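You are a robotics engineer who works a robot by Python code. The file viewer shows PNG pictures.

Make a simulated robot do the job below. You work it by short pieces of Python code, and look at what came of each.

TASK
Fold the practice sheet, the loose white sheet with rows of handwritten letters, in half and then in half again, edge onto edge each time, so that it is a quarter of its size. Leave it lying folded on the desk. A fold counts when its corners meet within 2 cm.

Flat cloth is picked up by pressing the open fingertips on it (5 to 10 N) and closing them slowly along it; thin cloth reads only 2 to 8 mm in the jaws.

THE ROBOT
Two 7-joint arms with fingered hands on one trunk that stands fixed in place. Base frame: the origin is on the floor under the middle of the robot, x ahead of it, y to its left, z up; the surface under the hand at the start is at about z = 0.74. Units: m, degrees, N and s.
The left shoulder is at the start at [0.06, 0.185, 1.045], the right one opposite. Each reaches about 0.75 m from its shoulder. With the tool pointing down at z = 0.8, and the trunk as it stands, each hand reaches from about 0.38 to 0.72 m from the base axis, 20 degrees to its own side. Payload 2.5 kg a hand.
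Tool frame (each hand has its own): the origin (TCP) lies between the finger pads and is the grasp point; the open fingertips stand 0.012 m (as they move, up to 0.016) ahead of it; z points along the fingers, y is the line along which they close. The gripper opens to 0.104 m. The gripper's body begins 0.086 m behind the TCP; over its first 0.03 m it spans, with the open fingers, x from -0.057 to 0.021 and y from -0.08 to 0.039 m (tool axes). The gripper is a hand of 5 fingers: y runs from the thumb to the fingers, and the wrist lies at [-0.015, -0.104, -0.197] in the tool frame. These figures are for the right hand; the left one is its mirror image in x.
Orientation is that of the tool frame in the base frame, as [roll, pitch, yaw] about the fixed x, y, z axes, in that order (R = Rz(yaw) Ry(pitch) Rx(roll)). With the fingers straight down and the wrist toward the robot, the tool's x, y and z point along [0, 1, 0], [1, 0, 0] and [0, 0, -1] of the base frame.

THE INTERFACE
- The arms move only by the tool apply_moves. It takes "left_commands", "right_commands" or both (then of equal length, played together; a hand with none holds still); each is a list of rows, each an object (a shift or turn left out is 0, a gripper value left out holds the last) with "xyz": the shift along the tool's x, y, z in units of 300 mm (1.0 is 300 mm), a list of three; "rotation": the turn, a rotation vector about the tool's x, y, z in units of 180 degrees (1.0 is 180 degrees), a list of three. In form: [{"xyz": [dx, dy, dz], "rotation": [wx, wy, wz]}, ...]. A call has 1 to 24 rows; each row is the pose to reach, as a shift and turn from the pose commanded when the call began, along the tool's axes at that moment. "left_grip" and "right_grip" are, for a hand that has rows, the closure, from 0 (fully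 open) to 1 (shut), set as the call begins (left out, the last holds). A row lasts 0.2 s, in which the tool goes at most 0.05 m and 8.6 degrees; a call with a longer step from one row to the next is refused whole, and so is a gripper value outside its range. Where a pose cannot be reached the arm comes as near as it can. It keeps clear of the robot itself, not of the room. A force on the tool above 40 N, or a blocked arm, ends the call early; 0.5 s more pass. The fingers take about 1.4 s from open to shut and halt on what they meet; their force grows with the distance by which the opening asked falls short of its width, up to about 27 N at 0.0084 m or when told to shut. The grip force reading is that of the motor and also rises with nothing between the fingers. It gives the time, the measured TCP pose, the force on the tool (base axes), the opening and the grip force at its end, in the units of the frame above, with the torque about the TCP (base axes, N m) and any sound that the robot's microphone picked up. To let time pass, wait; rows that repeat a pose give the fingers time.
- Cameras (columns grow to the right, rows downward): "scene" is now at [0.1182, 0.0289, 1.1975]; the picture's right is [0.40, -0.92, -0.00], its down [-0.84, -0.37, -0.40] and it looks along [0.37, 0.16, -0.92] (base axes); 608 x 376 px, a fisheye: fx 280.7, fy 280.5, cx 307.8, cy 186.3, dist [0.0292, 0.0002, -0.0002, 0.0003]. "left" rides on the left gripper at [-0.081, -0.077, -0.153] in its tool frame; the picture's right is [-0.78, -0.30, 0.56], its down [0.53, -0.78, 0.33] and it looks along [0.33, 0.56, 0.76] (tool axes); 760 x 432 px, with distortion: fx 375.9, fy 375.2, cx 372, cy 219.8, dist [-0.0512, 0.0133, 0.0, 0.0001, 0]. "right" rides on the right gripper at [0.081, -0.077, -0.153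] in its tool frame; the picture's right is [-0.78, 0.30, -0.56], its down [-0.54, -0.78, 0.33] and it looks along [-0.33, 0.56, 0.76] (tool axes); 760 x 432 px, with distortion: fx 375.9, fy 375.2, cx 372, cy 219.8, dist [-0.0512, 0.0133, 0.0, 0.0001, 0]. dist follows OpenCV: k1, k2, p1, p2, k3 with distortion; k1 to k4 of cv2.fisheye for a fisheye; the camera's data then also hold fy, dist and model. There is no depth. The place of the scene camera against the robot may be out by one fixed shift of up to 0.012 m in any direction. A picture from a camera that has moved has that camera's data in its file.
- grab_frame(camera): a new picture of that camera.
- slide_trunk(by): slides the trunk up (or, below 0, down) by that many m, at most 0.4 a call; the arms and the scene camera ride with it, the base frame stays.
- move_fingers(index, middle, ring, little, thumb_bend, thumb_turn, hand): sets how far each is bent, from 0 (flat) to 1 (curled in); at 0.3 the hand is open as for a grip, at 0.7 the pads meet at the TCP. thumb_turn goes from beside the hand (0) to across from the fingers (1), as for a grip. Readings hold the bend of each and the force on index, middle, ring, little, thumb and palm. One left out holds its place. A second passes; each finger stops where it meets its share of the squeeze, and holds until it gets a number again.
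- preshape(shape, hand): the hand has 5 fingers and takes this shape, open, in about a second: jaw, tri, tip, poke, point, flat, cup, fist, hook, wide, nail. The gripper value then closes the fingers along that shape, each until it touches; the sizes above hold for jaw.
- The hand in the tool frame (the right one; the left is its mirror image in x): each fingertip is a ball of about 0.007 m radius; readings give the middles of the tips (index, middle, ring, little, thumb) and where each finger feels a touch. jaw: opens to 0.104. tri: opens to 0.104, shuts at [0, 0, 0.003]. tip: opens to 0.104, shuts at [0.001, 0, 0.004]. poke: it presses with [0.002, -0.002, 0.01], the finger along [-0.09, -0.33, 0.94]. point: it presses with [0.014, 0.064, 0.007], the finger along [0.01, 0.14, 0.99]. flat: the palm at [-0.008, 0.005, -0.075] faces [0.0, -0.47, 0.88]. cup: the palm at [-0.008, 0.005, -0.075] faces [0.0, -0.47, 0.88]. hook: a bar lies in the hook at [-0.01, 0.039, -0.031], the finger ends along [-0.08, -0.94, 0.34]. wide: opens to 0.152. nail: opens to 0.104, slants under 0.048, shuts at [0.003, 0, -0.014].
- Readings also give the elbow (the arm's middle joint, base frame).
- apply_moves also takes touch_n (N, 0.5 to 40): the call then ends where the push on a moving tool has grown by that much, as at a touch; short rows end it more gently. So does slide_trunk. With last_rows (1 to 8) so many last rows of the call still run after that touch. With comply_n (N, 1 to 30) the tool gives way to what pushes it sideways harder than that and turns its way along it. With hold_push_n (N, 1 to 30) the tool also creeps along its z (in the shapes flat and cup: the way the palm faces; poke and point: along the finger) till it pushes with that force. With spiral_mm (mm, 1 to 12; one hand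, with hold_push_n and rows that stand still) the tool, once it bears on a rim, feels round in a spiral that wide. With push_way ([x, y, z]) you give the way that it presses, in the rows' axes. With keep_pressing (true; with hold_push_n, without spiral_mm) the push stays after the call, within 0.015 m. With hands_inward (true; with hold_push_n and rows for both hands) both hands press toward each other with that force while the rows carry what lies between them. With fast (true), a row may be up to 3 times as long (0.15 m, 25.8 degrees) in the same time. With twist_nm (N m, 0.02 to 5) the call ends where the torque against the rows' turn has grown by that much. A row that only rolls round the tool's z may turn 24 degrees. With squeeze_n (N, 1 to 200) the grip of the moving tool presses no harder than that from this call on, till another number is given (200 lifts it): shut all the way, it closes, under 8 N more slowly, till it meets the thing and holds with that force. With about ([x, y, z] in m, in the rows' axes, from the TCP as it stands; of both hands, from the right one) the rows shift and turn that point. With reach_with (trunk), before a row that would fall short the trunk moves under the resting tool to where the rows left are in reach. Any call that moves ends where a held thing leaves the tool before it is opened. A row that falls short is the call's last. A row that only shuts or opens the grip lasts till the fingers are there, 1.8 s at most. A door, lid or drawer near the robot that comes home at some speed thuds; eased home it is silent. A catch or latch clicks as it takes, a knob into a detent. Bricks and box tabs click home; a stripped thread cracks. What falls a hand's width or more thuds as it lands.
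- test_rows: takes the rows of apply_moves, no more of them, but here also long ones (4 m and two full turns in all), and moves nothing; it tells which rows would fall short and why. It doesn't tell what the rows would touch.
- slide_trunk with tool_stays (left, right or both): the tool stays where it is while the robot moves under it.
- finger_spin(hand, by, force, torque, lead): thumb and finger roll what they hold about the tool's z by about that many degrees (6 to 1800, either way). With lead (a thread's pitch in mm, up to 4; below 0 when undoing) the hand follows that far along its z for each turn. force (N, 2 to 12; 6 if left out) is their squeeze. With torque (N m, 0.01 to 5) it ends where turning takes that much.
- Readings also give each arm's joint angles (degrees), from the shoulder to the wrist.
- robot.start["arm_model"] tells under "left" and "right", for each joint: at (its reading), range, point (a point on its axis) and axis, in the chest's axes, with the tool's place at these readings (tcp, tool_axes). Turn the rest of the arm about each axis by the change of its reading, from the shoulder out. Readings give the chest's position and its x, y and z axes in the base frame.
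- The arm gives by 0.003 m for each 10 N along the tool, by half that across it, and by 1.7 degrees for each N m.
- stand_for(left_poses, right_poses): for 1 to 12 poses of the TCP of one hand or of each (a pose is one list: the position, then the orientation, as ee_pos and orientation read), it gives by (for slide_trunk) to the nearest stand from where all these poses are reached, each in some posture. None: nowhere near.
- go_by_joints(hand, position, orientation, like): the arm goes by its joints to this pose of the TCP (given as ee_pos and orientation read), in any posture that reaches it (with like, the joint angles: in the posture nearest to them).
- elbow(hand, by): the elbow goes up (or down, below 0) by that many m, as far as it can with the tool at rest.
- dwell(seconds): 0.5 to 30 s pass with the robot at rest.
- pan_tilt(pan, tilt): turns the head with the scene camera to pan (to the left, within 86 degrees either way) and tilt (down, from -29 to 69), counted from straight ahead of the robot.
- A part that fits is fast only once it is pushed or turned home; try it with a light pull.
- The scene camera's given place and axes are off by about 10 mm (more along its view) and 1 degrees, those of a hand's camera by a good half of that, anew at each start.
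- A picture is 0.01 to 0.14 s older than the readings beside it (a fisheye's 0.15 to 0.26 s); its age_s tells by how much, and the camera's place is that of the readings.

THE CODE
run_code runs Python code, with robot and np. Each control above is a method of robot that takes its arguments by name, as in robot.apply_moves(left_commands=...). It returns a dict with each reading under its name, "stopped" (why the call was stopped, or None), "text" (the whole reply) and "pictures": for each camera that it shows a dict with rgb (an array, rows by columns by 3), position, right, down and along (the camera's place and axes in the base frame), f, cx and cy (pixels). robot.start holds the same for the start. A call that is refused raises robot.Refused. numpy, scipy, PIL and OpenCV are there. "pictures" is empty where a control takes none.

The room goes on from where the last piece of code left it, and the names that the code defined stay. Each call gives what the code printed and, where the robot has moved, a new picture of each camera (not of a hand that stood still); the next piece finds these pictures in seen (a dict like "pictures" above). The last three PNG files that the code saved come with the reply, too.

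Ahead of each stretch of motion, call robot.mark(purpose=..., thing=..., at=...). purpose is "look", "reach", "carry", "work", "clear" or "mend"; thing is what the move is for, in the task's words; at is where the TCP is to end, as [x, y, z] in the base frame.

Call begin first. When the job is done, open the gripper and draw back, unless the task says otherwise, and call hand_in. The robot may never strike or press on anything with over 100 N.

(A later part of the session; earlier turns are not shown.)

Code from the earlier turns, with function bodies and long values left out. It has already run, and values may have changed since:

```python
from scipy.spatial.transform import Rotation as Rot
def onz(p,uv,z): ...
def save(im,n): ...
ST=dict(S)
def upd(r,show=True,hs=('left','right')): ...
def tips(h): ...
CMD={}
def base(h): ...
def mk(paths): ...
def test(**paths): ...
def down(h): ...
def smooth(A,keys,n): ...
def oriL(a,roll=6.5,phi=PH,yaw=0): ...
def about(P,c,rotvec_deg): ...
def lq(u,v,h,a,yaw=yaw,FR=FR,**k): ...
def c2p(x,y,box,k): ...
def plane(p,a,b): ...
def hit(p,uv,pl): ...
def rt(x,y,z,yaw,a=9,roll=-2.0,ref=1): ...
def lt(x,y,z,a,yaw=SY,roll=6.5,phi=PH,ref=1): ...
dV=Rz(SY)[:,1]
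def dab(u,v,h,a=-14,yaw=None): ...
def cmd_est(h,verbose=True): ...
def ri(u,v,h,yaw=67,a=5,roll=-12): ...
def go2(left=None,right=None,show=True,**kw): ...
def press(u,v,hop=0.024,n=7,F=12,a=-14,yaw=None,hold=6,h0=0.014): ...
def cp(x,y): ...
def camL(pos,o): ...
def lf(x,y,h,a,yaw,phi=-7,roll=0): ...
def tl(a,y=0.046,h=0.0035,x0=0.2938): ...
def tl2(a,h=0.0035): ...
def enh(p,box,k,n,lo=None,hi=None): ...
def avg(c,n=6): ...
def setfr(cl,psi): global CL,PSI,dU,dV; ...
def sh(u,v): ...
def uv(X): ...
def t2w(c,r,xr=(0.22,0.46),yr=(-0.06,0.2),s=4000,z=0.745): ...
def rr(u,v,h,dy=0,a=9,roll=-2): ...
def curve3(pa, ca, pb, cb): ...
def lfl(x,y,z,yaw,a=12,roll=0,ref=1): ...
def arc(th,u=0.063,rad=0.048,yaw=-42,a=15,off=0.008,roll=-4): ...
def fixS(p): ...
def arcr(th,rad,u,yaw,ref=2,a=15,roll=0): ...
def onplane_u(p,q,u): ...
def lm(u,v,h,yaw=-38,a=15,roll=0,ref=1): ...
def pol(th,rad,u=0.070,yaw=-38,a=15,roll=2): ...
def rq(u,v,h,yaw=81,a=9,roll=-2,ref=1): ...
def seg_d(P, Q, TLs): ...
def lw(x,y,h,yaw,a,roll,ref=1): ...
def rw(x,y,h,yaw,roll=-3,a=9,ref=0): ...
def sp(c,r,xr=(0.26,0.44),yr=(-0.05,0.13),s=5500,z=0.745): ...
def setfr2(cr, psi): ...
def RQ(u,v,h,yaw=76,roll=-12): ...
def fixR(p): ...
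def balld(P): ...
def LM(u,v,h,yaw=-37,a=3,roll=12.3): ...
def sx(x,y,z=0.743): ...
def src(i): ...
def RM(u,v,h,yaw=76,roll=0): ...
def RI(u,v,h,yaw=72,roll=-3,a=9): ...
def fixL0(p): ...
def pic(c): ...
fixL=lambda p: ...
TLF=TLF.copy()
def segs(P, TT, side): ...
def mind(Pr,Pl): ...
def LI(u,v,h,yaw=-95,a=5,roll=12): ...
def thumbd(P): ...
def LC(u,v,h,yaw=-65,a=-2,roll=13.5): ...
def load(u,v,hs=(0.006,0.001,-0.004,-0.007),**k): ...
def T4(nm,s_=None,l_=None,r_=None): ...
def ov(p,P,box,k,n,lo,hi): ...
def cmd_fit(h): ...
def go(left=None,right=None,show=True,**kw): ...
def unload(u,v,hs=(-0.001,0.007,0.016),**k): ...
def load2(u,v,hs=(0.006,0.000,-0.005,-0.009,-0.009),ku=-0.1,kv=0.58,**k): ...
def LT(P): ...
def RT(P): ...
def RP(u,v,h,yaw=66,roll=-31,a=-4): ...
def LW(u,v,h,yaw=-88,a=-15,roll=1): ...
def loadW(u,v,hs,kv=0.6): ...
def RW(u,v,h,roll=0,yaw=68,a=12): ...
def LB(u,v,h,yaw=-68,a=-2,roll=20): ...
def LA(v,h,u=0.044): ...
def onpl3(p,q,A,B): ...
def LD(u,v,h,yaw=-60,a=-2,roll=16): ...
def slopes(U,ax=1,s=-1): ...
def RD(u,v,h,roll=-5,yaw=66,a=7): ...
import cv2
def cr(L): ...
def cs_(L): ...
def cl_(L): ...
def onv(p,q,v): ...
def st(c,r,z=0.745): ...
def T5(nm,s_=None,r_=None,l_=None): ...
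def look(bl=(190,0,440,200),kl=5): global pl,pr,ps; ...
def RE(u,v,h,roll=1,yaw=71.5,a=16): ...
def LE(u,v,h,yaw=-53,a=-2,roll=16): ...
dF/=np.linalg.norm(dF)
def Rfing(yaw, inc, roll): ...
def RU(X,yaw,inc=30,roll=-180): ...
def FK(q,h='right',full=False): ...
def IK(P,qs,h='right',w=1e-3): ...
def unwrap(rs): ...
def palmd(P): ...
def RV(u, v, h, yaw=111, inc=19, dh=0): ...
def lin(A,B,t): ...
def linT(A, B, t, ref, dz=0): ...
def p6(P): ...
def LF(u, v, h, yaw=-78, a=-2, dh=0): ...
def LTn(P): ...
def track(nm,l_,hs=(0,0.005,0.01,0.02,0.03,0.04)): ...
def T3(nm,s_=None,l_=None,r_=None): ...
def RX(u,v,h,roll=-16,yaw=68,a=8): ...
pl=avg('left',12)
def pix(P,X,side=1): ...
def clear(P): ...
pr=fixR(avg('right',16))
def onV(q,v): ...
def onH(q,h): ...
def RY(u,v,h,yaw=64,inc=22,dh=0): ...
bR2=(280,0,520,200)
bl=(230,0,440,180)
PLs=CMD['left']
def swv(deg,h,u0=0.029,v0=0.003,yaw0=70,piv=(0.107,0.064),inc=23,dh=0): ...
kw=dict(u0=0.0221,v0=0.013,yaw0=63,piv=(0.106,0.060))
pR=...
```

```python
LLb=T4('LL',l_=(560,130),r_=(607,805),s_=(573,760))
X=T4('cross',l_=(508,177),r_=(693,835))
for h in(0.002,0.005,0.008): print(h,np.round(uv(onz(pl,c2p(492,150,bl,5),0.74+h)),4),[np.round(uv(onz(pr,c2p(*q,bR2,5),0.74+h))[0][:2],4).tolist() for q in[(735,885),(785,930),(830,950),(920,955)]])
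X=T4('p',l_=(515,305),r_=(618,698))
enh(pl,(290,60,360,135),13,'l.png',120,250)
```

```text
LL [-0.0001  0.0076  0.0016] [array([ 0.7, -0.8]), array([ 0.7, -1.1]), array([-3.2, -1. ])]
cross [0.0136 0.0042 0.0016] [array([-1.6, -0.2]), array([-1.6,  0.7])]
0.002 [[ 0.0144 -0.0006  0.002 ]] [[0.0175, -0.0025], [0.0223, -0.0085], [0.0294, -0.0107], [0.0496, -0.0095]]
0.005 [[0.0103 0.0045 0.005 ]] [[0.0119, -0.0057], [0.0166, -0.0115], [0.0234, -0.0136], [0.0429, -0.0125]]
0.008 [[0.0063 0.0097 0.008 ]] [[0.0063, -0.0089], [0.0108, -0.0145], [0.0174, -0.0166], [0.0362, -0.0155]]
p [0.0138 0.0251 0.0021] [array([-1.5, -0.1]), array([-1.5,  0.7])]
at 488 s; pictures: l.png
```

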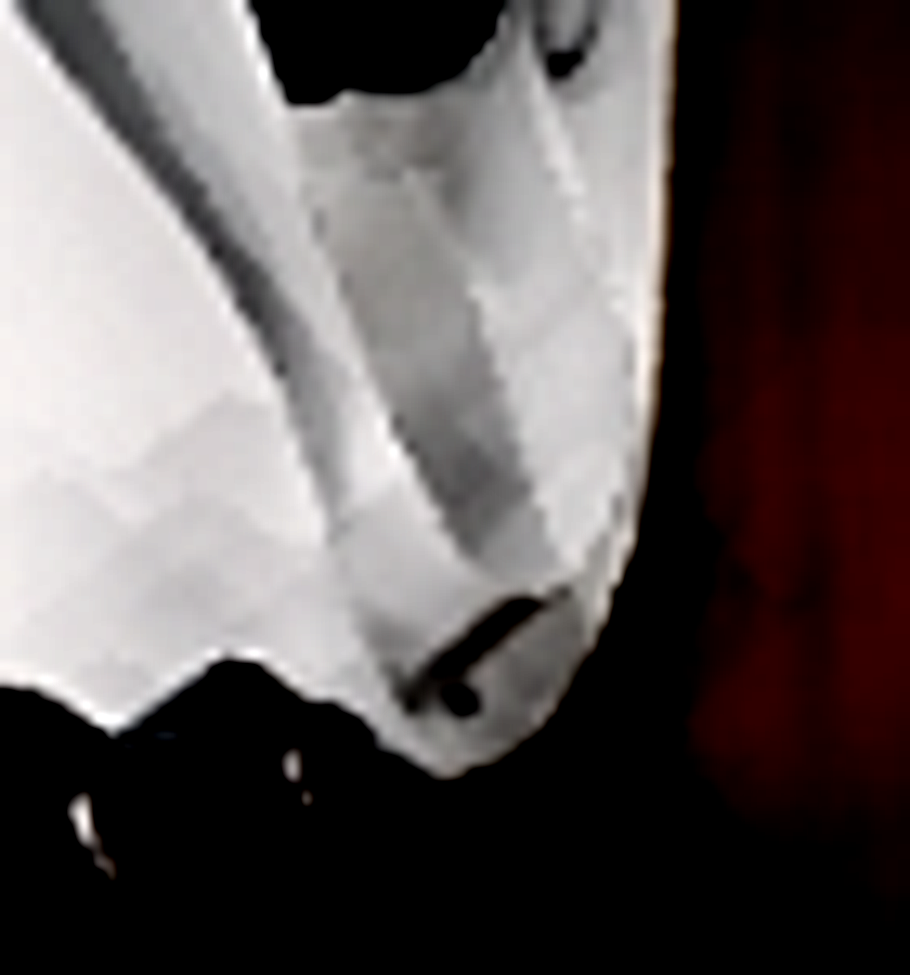

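```python
print(np.round(uv(tips('right')),4))
TLb=TLF.copy();TLb[0]=[-0.006,0.059,0.003]
def Lfing(yaw,inc,roll):
    # left hand: finger axis heading yaw, inc below horizontal, roll>0 = thumb side down
    return LC(0,0,0,yaw,90-inc-np.degrees(np.arctan2(dF[1],dF[2])),0)[1]@Rot.from_rotvec(np.radians(roll)*dF).as_matrix()
def LB(u,v,h,yaw=-58,inc=18,roll=38,T=None):
    T=TLb if T is None else T
    R=Lfing(yaw,inc,roll);return (np.r_[sh(u,v),0.74+h]-R@T[0],R)
camL=np.array([-0.081,-0.077,-0.153]);wrL=np.array([0.015,-0.104,-0.197])
c0=list(ST['chest position'])
for yaw,inc,roll in((-58,18,38),(-65,20,35),(-50,20,35),(-58,25,30)):
    P=LB(0.004,0.012,0.0055,yaw,inc,roll);print(yaw,inc,roll,np.round(uv(P[0]+TLb@P[1].T),3).tolist(),np.round(P[0]+np.array([TLb[4],camL,wrL])@P[1].T,3).tolist(),palmd(P),balld(P))
    for z in(1.089,1.168):
        ST['chest position']=[c0[0],c0[1],z];q,e=IK(P,np.array(ST['left_joint angles'],float),'left');print('   ',z,np.round(q),round(e,2),np.round(FK(q,'left',full=True)[2][3],2))
    ST['chest position']=c0
    print('   ',robot.test_rows(**mk({'left':[P]}))['text'].split('\n')[0])
```

```text
[[ 0.0205  0.0198  0.008 ]
 [ 0.0447  0.0171  0.0082]
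 [ 0.0556 -0.0023  0.0077]
 [ 0.0579 -0.0346  0.0137]
 [-0.1465 -0.0413  0.0416]]
-58 18 38 [[0.004, 0.012, 0.005], [0.009, -0.028, 0.044], [0.022, -0.013, 0.058], [0.03, 0.014, 0.075], [-0.142, 0.096, -0.007]] [[0.195, 0.107, 0.733], [0.169, 0.155, 0.793], [0.212, 0.209, 0.877]] [0.077 0.093] 0.134
    1.089 [ -4.  58. -43. 129.  16. -21. -20.] 0.0 [0.06 0.41 0.94]
    1.168 [ -6.  49. -47. 111.  18.  -9. -31.] 0.0 [0.05 0.38 0.98]
    every row is in reach
-65 20 35 [[0.004, 0.012, 0.005], [0.007, -0.029, 0.043], [0.022, -0.016, 0.057], [0.034, 0.011, 0.073], [-0.133, 0.111, 0.002]] [[0.204, 0.123, 0.742], [0.187, 0.172, 0.804], [0.24, 0.22, 0.885]] [0.071 0.082] 0.127
    1.089 [ 14.  64. -58. 126.  34. -17. -29.] 0.0 [0.1  0.42 0.96]
    1.168 [ 13.  56. -66. 109.  30.  -6. -32.] 0.0 [0.1  0.4  1.01]
    every row is in reach
-50 20 35 [[0.004, 0.012, 0.005], [0.017, -0.026, 0.043], [0.029, -0.01, 0.057], [0.033, 0.018, 0.073], [-0.154, 0.072, 0.002]] [[0.184, 0.083, 0.742], [0.155, 0.126, 0.804], [0.194, 0.187, 0.885]] [0.089 0.111] 0.145
    1.089 [-10.  52. -39. 133.   4. -33. -10.] 0.0 [0.04 0.39 0.91]
    1.168 [-15.  42. -37. 116.   7. -19. -23.] 0.0 [0.02 0.36 0.96]
    every row is in reach
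-58 25 30 [[0.004, 0.012, 0.005], [0.017, -0.029, 0.041], [0.032, -0.014, 0.053], [0.041, 0.013, 0.069], [-0.146, 0.089, 0.022]] [[0.192, 0.1, 0.762], [0.175, 0.144, 0.827], [0.229, 0.198, 0.905]] [0.085 0.1  ] 0.141
    1.089 [  8.  60. -51. 132.  25. -34. -14.] 0.0 [0.09 0.41 0.94]
    1.168 [  3.  52. -52. 116.  21. -22. -21.] 0.0 [0.08 0.39 0.99]
    every row is in reach
at 488 s; pictures: scene
```

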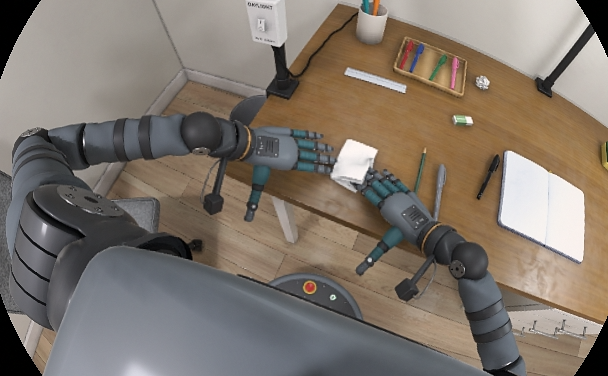

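```python
PRh=CMD['right']
TLn=np.array(ST['left_fingertips'])
PLp=LF(0.092,0.0555,0.0056,-62,-4,0.004)
pL=smooth(CMD['left'],[LF(0.026,0.081,0.017,-67,-2),LF(0.060,0.076,0.032,-64,-3,0.002),LF(0.089,0.058,0.027,-62,-4,0.004),LF(0.092,0.0555,0.014,-62,-4,0.004),PLp],14)
print([palmd(P).min().item() for P in pL],np.round(PLp[0]+TLn[4]@PLp[1].T,3),np.round(LTn(PLp)[:2],4));test(left=pL)
PRh2=swv(3,0.0062,**kw)
robot.mark(purpose='work',thing='practice sheet (hold the fold down)',at=PLp[0].tolist())
go2(left=pL,right=smooth(PRh,[PRh2],4));bl=(250,0,460,180);look(bl)
```

```text
[0.038, 0.039, 0.04, 0.043, 0.043, 0.044, 0.046, 0.048, 0.048, 0.047, 0.044, 0.041, 0.037, 0.034] [0.261 0.143 0.76 ] [[0.092  0.0555 0.0056]
 [0.1165 0.0575 0.0096]]
every row is in reach
left fingertips at the last pose, as now bent (base frame): [[0.431, 0.077, 0.745], [0.455, 0.08, 0.75], [0.466, 0.093, 0.766], [0.467, 0.117, 0.79], [0.262, 0.143, 0.76]]
stopped: stopped in row 4 (left hand): the held thing left the tool; the commanded pose is now the measured one t 489.1 chest [0.0014, 0.0012, 1.0893]
left [0.3435, 0.1961, 0.7405] [-177.3, -19.0, 22.7] F [-0.5, -0.9, 0.1] w 0.1671 g 0.1 ff [0.0, 0.0, 0.0, 0.0, 0.0, 0.1] q [16.8, 76.2, -51.0, 129.4, 46.3, -36.3, -14.5]
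right [0.3217, -0.036, 0.7022] [164.2, -3.2, 146.9] F [-0.1, -0.1, 2.1] w 0.1654 g 0.1 ff [0.1, 0.0, 0.0, 0.0, 0.1, 0.1] q [-6.7, 35.5, -29.3, 119.7, -131.0, 44.8, 155.4]
stopped: None t 491.7 chest [0.0015, 0.0009, 1.0894]
left [0.4024, 0.1709, 0.7374] [-175.6, -29.8, 27.3] F [-0.4, 0.0, 1.3] w 0.1674 g 0.0 ff [0.1, 0.0, 0.0, 0.1, 0.0, 0.0] q [19.1, 59.0, -50.2, 125.3, 23.9, -51.0, -6.2]
right [0.3242, -0.0397, 0.704] [164.2, -3.4, 148.6] F [0.5, -0.6, 0.4] w 0.1653 g 0.0 ff [0.0, 0.0, 0.0, 0.0, 0.1, 0.0] q [-4.6, 36.9, -29.7, 118.3, -126.6, 45.0, 152.6]
R [[0.0208, 0.0173, 0.0079], [0.0449, 0.015, 0.0084]] [0.5, -0.6, 0.4]
L [[0.0932, 0.0536, 0.0084], [0.1171, 0.0563, 0.011], [0.1291, 0.0686, 0.0282]] [-0.4, 0.0, 1.3]
at 492 s; pictures: scene, right, left, r.png, s.png, l.png
```

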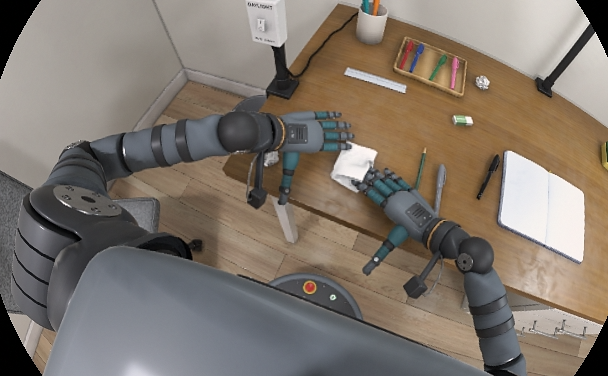

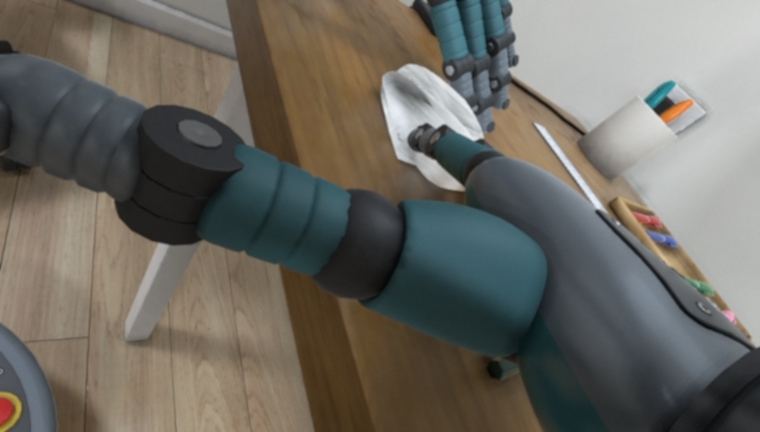

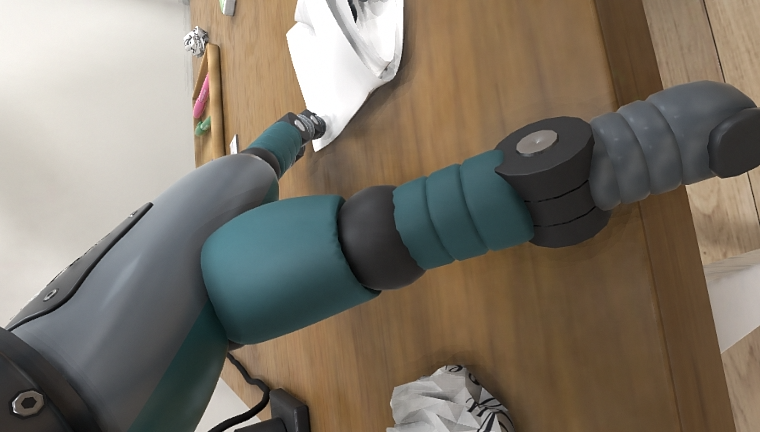

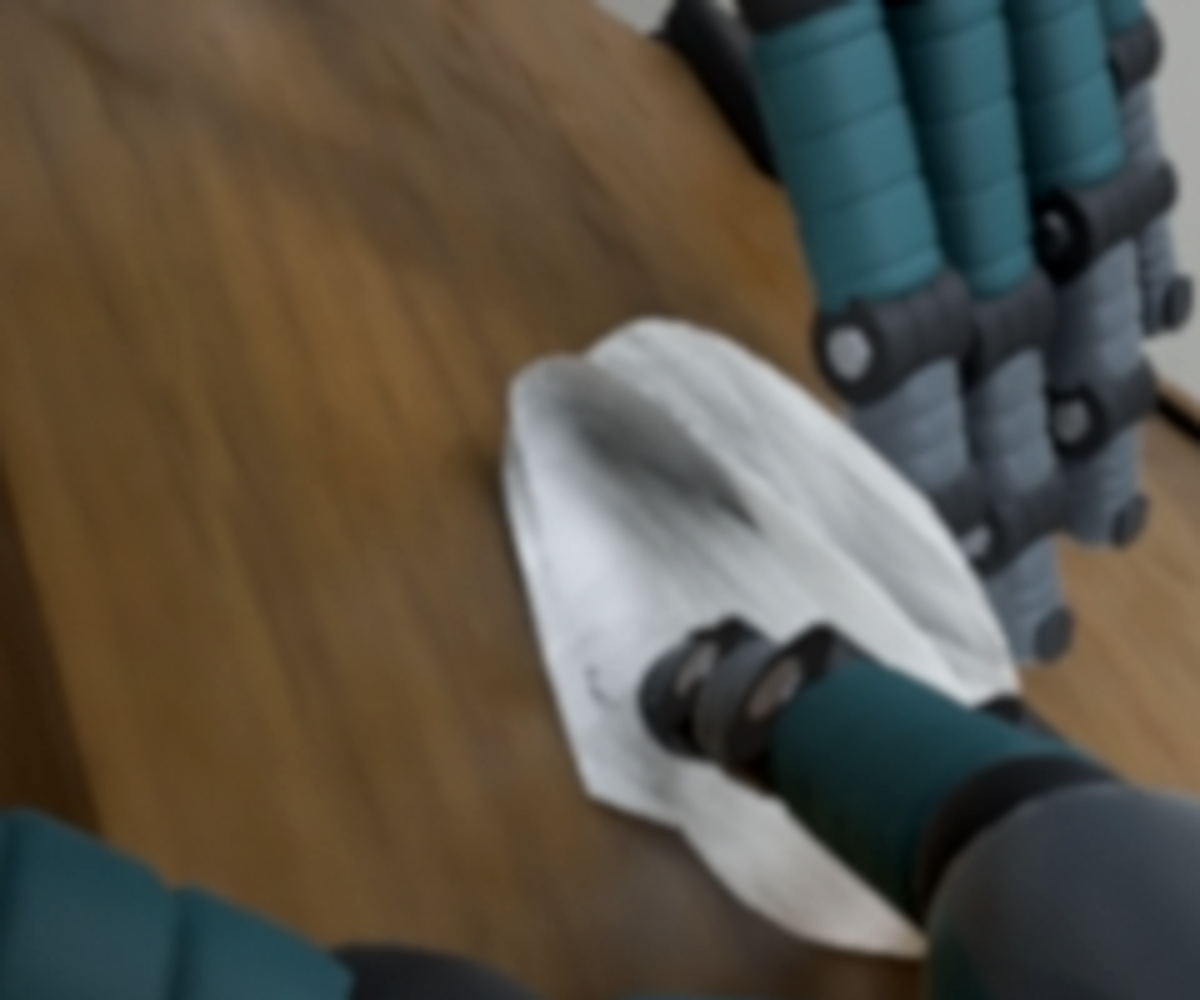

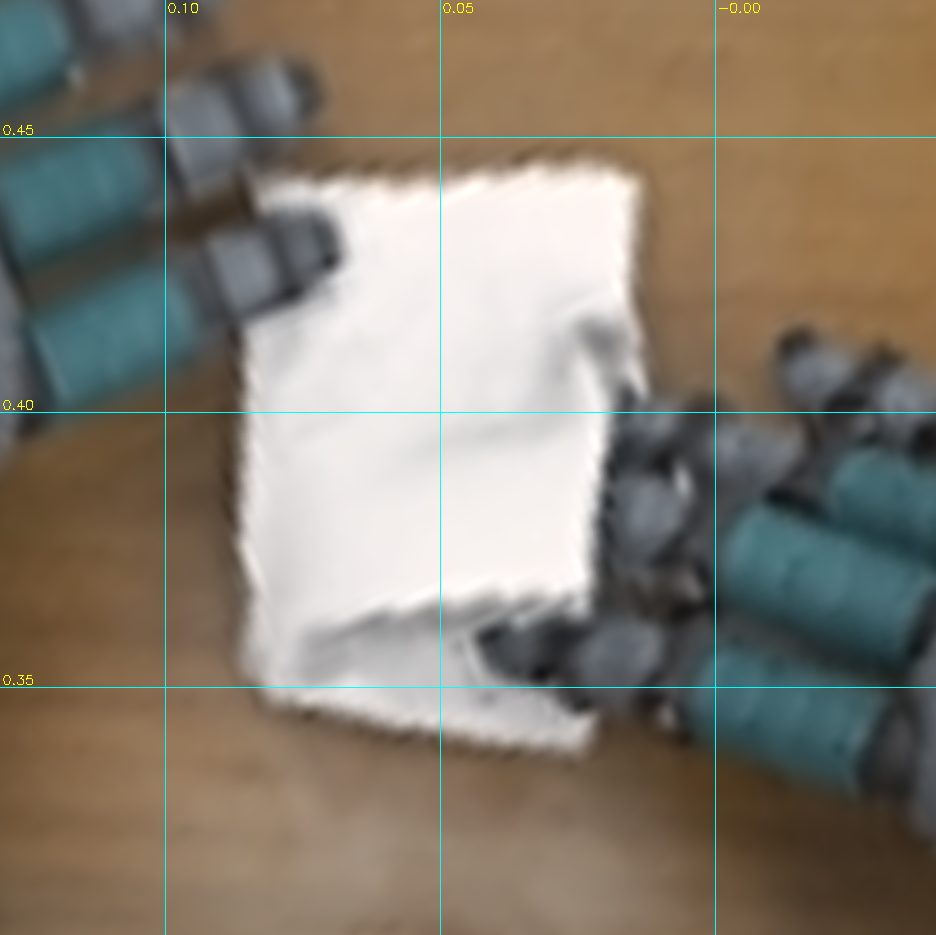

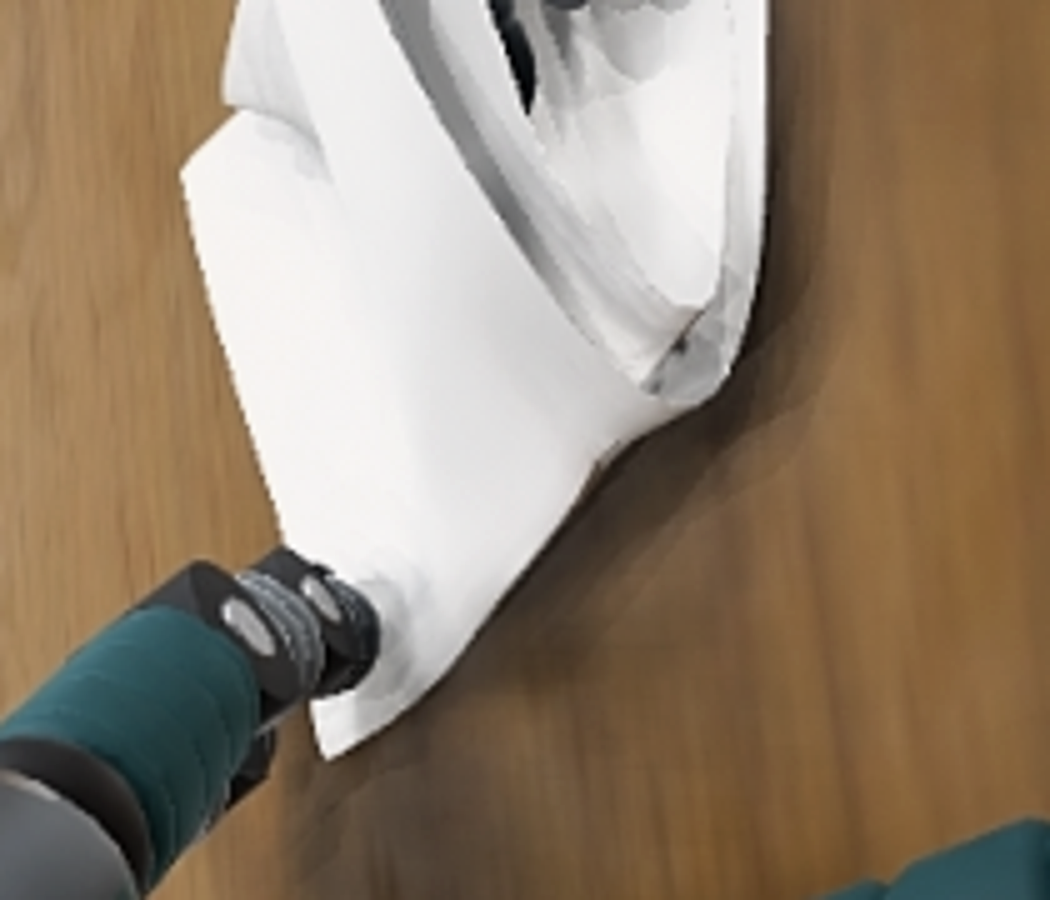

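```python
PRc=RY(0.052,-0.048,0.020,80,26,0.002)
pR=smooth(CMD['right'],[RY(0.0205,0.0165,0.0125,60,23),RY(0.022,0.0,0.0165,63,23),RY(0.030,-0.024,0.019,69,24,0.001),PRc],12)
test(right=pR)
robot.mark(purpose='clear',thing='practice sheet',at=PRc[0].tolist())
go2(left=[PLp]*12,right=pR);bR2=(240,0,480,200);look(bl)
```

```text
every row is in reach
right fingertips at the last pose, as now bent (base frame): [[0.395, -0.027, 0.76], [0.419, -0.018, 0.762], [0.438, -0.029, 0.766], [0.456, -0.056, 0.776], [0.277, -0.159, 0.792]]
stopped: stopped in row 6 (right hand): the held thing left the tool; the commanded pose is now the measured one t 493.3 chest [0.0018, 0.0007, 1.0896]
left [0.4022, 0.1709, 0.7372] [-175.9, -29.7, 27.6] F [0.4, 0.3, 1.3] w 0.1677 g 0.1 ff [0.0, 0.0, 0.1, 0.0, 0.0, 0.0] q [18.9, 59.1, -50.2, 125.3, 23.9, -50.7, -6.1]
right [0.3418, -0.0772, 0.7132] [164.9, -2.0, 155.6] F [-0.6, 0.0, 0.7] w 0.1648 g 0.0 ff [0.0, 0.0, 0.1, 0.1, 0.0, 0.0] q [2.1, 44.8, -29.2, 113.8, -107.8, 47.0, 138.9]
stopped: None t 495.6 chest [0.0032, 0.0002, 1.09]
left [0.4025, 0.1715, 0.7367] [-176.0, -29.6, 28.0] F [-0.9, 0.2, 1.6] w 0.1677 g 0.0 ff [0.0, 0.0, 0.1, 0.0, 0.0, 0.1] q [18.8, 59.0, -50.1, 125.1, 24.0, -50.6, -5.8]
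right [0.3966, -0.1136, 0.7213] [166.9, 3.5, 171.9] F [0.6, 0.9, -0.7] w 0.1648 g 0.1 ff [0.0, 0.1, 0.0, 0.0, 0.0, 0.1] q [19.0, 42.7, -31.1, 95.6, -90.9, 62.7, 112.2]
R [[0.0529, -0.0482, 0.0202], [0.0759, -0.0395, 0.0225]] [0.6, 0.9, -0.7]
L [[0.0942, 0.0545, 0.0083], [0.1181, 0.0574, 0.0109], [0.13, 0.0699, 0.0281]] [-0.9, 0.2, 1.6]
at 496 s; pictures: scene, right, r.png, s.png, l.png
```

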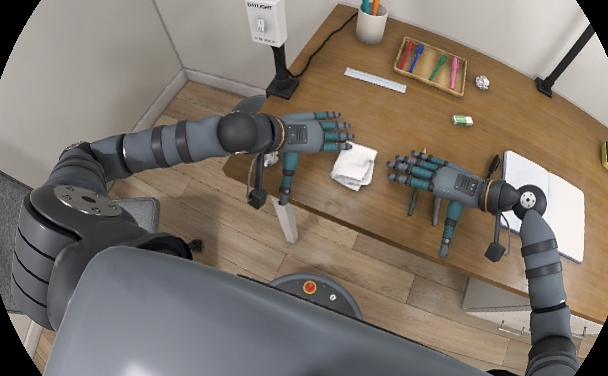

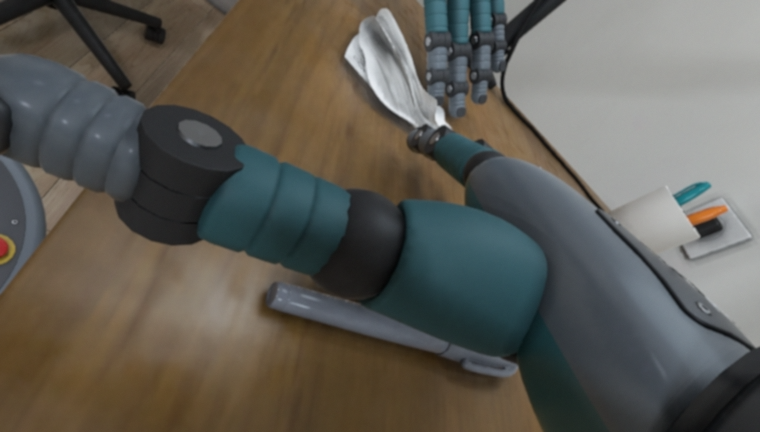

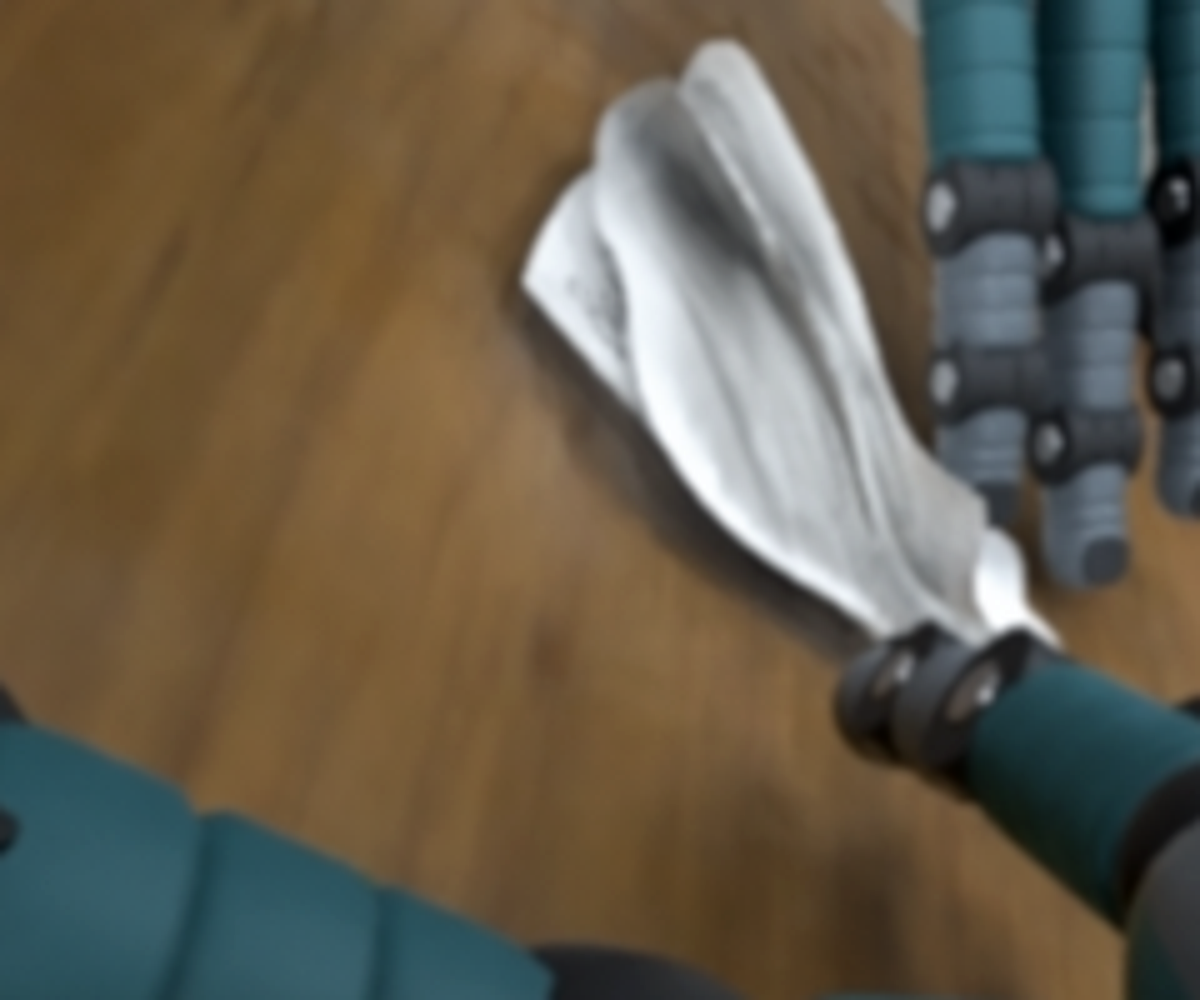

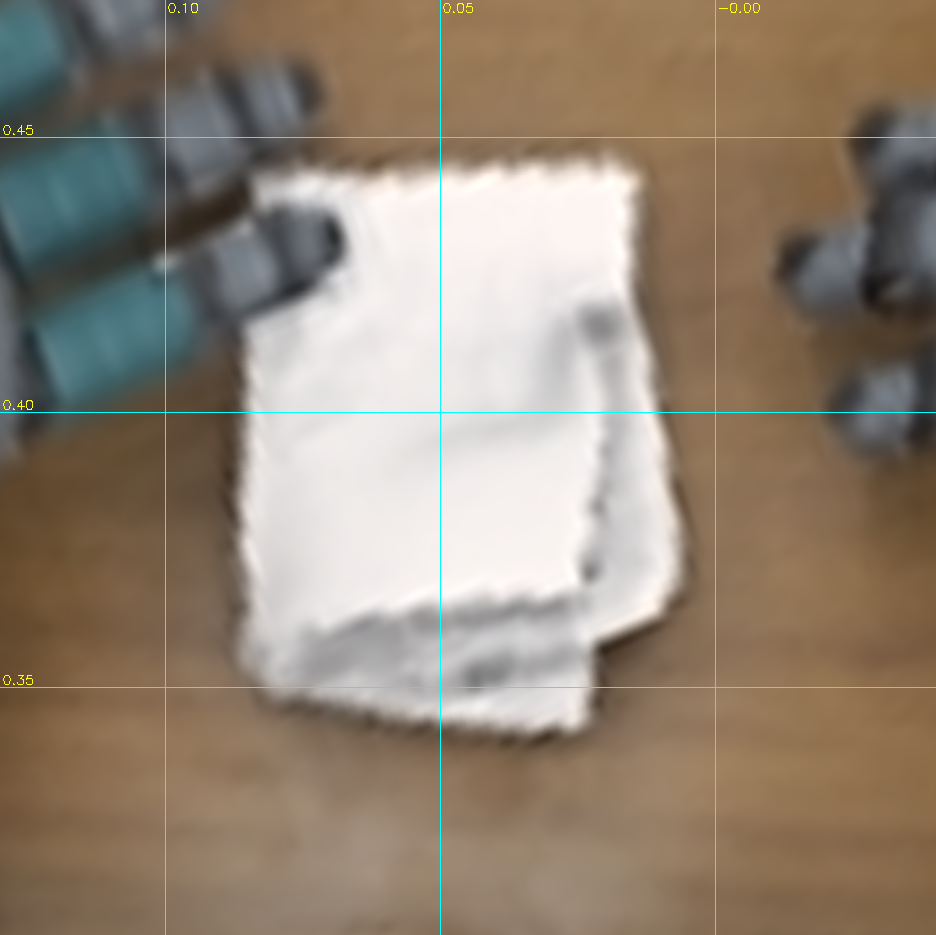

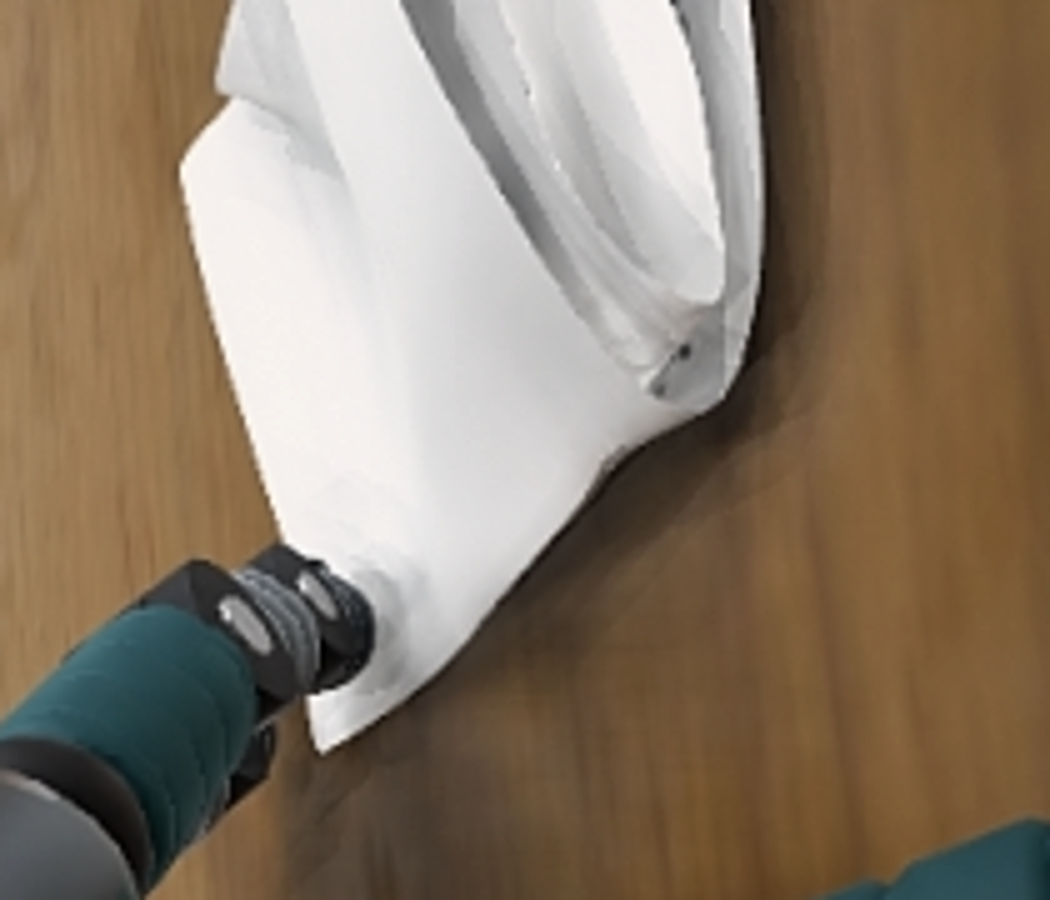

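```python
PLh=LB(-0.026,0.034,0.032,-56,19,37)
pL=smooth(CMD['left'],[LF(0.091,0.058,0.02,-62,-4,0.004),LF(0.07,0.068,0.052,-61,2,0.006),PLh],12)
print([np.round(LTn(P)[0],3).tolist() for P in pL]);print([np.round(P[0]+TLn[4]@P[1].T,3).tolist() for P in pL]);print([palmd(P).min().item() for P in pL]);test(left=pL)
robot.mark(purpose='reach',thing='practice sheet (outer lower corner)',at=PLh[0].tolist())
go2(left=pL)
r=upd(robot.move_fingers(index=0.3,hand='left'),hs=('left',));TLb=np.array(ST['left_fingertips']);print(TLb,ST['left_bend'])
look(bl);save(cv2.resize(pl['rgb'],None,fx=1.7,fy=1.7,interpolation=cv2.INTER_CUBIC),'l.png')
```

```text
[[0.092, 0.057, 0.015], [0.089, 0.06, 0.026], [0.083, 0.064, 0.038], [0.072, 0.068, 0.051], [0.058, 0.068, 0.06], [0.043, 0.063, 0.066], [0.026, 0.054, 0.068], [0.01, 0.043, 0.068], [-0.005, 0.031, 0.066], [-0.019, 0.019, 0.063], [-0.031, 0.008, 0.061], [-0.041, -0.001, 0.059]]
[[0.261, 0.144, 0.77], [0.258, 0.147, 0.779], [0.252, 0.153, 0.785], [0.242, 0.16, 0.788], [0.231, 0.164, 0.789], [0.219, 0.164, 0.788], [0.207, 0.161, 0.785], [0.196, 0.155, 0.782], [0.185, 0.148, 0.777], [0.176, 0.141, 0.772], [0.168, 0.133, 0.767], [0.161, 0.127, 0.762]]
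[0.039, 0.044, 0.047, 0.052, 0.057, 0.064, 0.072, 0.08, 0.089, 0.098, 0.103, 0.106]
every row is in reach
left fingertips at the last pose, as now bent (base frame): [[0.3, 0.014, 0.8], [0.323, 0.012, 0.808], [0.335, 0.025, 0.824], [0.34, 0.053, 0.842], [0.162, 0.127, 0.763]]
stopped: stopped in row 4 (left hand): the held thing left the tool; the commanded pose is now the measured one t 496.7 chest [0.0034, 0.0011, 1.09]
left [0.3986, 0.1755, 0.755] [-176.2, -30.2, 27.7] F [0.0, -0.9, 0.4] w 0.167 g 0.1 ff [0.1, 0.1, 0.0, 0.1, 0.1, 0.0] q [19.4, 62.1, -48.6, 128.8, 26.0, -51.6, -5.6]
stopped: None t 499.2 chest [0.003, 0.0005, 1.0893]
left [0.3048, 0.1084, 0.7648] [165.2, -34.9, 20.3] F [0.1, 0.0, -1.2] w 0.1669 g 0.0 ff [0.0, 0.0, 0.1, 0.0, 0.1, 0.1] q [-9.5, 71.1, -44.1, 140.1, -8.5, -23.4, 9.0]
stopped: None t 500.5 chest [0.0032, 0.0005, 1.0893]
left [0.3052, 0.1088, 0.7649] [165.2, -34.7, 20.3] F [-0.3, 0.4, 0.4] w 0.1642 g 0.1 ff [0.0, 0.0, 0.1, 0.0, 0.1, 0.0] q [-9.4, 71.2, -44.1, 140.1, -8.3, -23.4, 9.0]
[[-0.0078  0.0833 -0.0114]
 [ 0.0111  0.1052 -0.0174]
 [ 0.0336  0.0985 -0.0239]
 [ 0.0552  0.0763 -0.0371]
 [-0.1072 -0.0462 -0.0857]] [0.12, 0.0, 0.0, 0.0, 0.03, 0.03]
R [[0.0528, -0.0482, 0.0201], [0.0758, -0.0394, 0.0224]] [-0.4, 0.1, -0.6]
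L [[-0.0317, 0.0113, 0.047], [-0.017, -0.0046, 0.0671], [-0.0044, 0.008, 0.0837]] [-0.3, 0.4, 0.4]
at 500 s; pictures: scene, left, r.png, s.png, l.png
```

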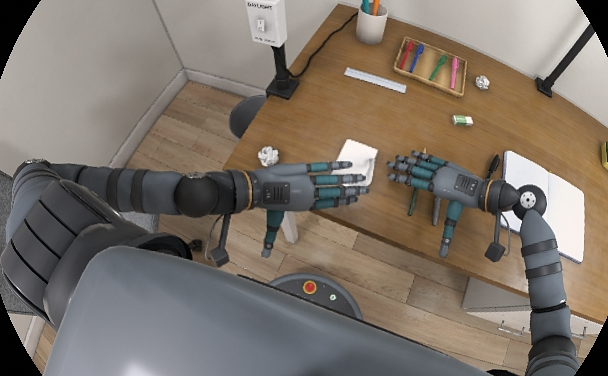

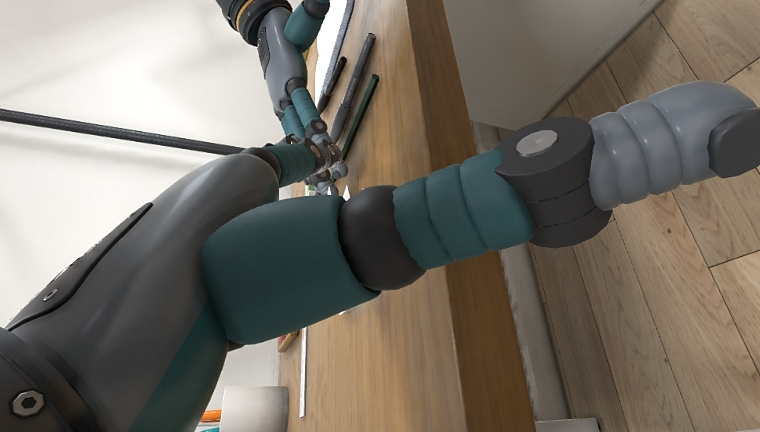

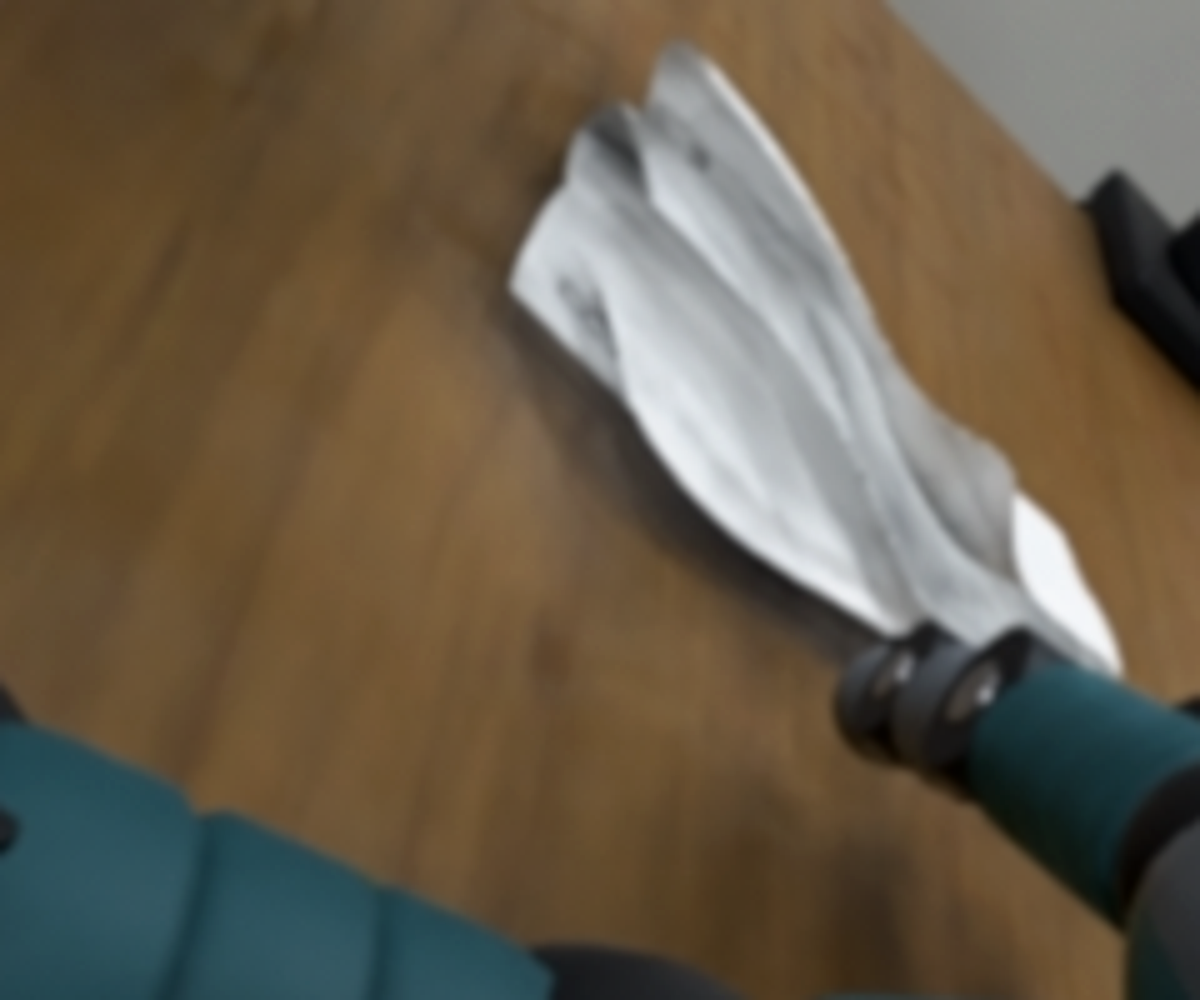

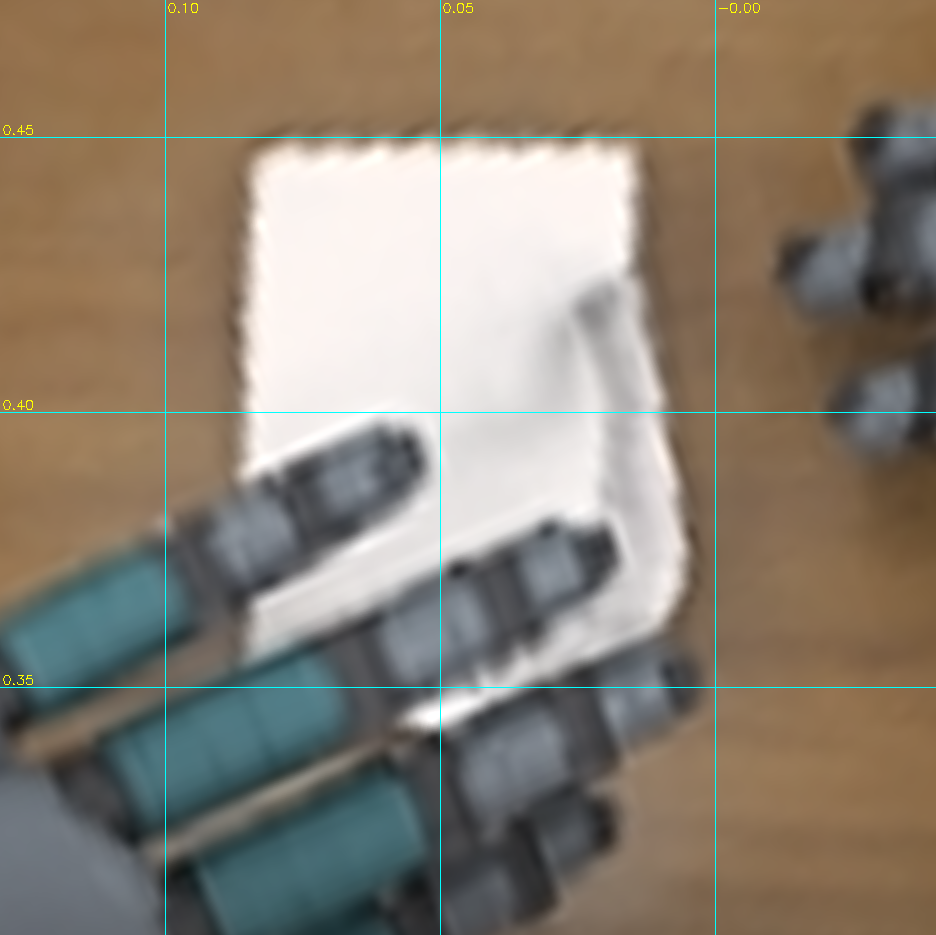

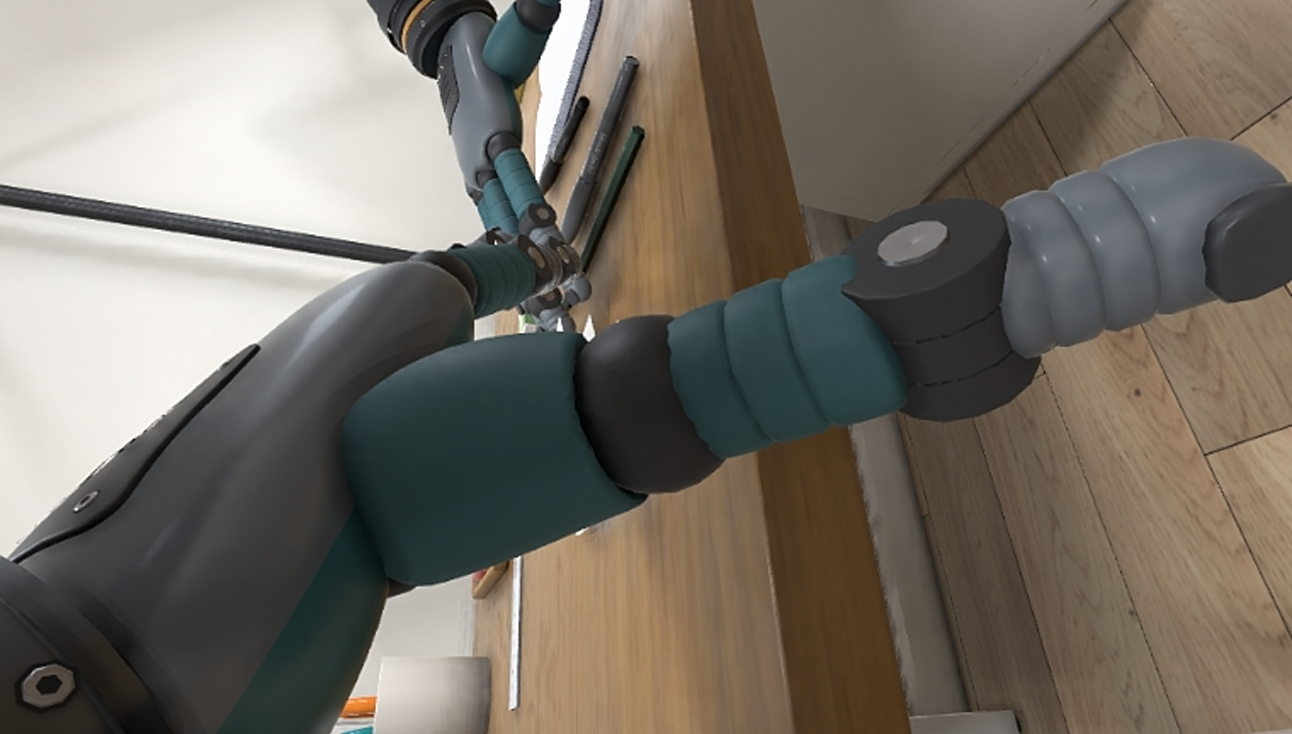

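```python
t=robot.test_rows(left_commands=[{'xyz':[0,0,0]}]);print(t['text'])
print(np.round(tips('left'),3))
print(r['text'][:1500])
def oV(q,v,box=None): return np.round(uv(np.ravel(hit(pr,c2p(*q,box or bR2,5),(np.r_[dV,0],np.r_[sh(0,v),0.74]))))[0],4).tolist()
def oH(q,h,box=None): return np.round(uv(np.ravel(onz(pr,c2p(*q,box or bR2,5),0.74+h)))[0],4).tolist()
print('LL',oH((510,288),0.002),oH((510,288),0.005),oV((510,288),0.0055));print('LR',oV((680,42),0.004),oV((680,42),0.009));print('UR',oV((655,200),-0.003))
print('cross',oH((625,400),0.003));print([oH(q,0.006) for q in[(660,460),(710,520),(790,578),(885,635)]])
```

```text
every row is in reach
left fingertips at the last pose, as now bent (base frame): [[0.309, 0.027, 0.786], [0.323, 0.012, 0.807], [0.335, 0.025, 0.823], [0.34, 0.053, 0.841], [0.162, 0.127, 0.762]]
[[0.309 0.027 0.787]
 [0.324 0.012 0.807]
 [0.336 0.025 0.824]
 [0.341 0.053 0.842]
 [0.162 0.127 0.762]]
clock: 500.5
left_ee_pos: [0.3052, 0.1088, 0.7649]
left_orientation: [165.2, -34.7, 20.3]
left_wrist_force: [-0.3, 0.4, 0.4]
left_mean force: [0.12, -0.11, -0.26]
left_wrist_torque: [-0.02, 0.02, 0.02]
left_width: 0.1642
left_grip_force: 0.1
left_shape: fingers
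left_bend: [0.12, 0.0, 0.0, 0.0, 0.03, 0.03]
left_finger forces: [0.0, 0.0, 0.1, 0.0, 0.1, 0.0]
left_fingertips: [[-0.0078, 0.0833, -0.0114], [0.0111, 0.1052, -0.0174], [0.0336, 0.0985, -0.0239], [0.0552, 0.0763, -0.0371], [-0.1072, -0.0462, -0.0857]]
left_joint angles: [-9.4, 71.2, -44.1, 140.1, -8.3, -23.4, 9.0]
left_elbow: [0.0558, 0.4349, 0.9876]
right_ee_pos: [0.3965, -0.1136, 0.7212]
right_orientation: [166.9, 3.5, 171.9]
right_wrist_force: [-0.4, 0.1, -0.6]
right_mean force: [-0.07, -0.02, 0.08]
right_wrist_torque: [0.03, 0.02, 0.02]
right_width: 0.1648
right_grip_force: 0.0
right_shape: fingers
right_bend: [0.05, 0.02, 0.01, 0.0, 0.05, 0.02]
right_finger forces: [0.1, 0.1, 0.1, 0.1, 0.1, 0.1]
right_fingertips: [[0.0103, 0.0911, -0.0195], [-0.0108, 0.1038, -0.0175], [-0.0317, 0.0956, -0.0211], [-0.0531, 0.0749, -0.0347], [0.1074, -0.0434, -0.0881]]
right_joint angles: [19.0, 42.6, -31.2, 95.6, -90.9, 62.7, 112.2]
right_elbow: [0.1415, -0.361, 0.8994]
trunk travel left (down, up): [-0.645, 0.205]
chest position: [0.0032, 0.0005, 1.0893]
chest axes: [[1.0, 0.0, -0.0022], [0.0, 1.0, -0.0002], [0.0022, 0.0002, 1.0]]
head pan, tilt: [23.6, 66.3]
LL [0.0038, 0.0184, 0.002] [0.002, 0.0114, 0.005] [0.0005, 0.0055, 0.0076]
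LR [-0.0035, 0.004, 0.0439] [-0.0023, 0.009, 0.0426]
UR [0.0044, -0.003, 0.0309]
cross [0.0235, 0.0115, 0.003]
[[0.0274, -0.0031, 0.006], [0.0363, -0.0078, 0.006], [0.0511, -0.0063, 0.006], [0.0703, -0.0013, 0.006]]
at 500 s; pictures: scene
```

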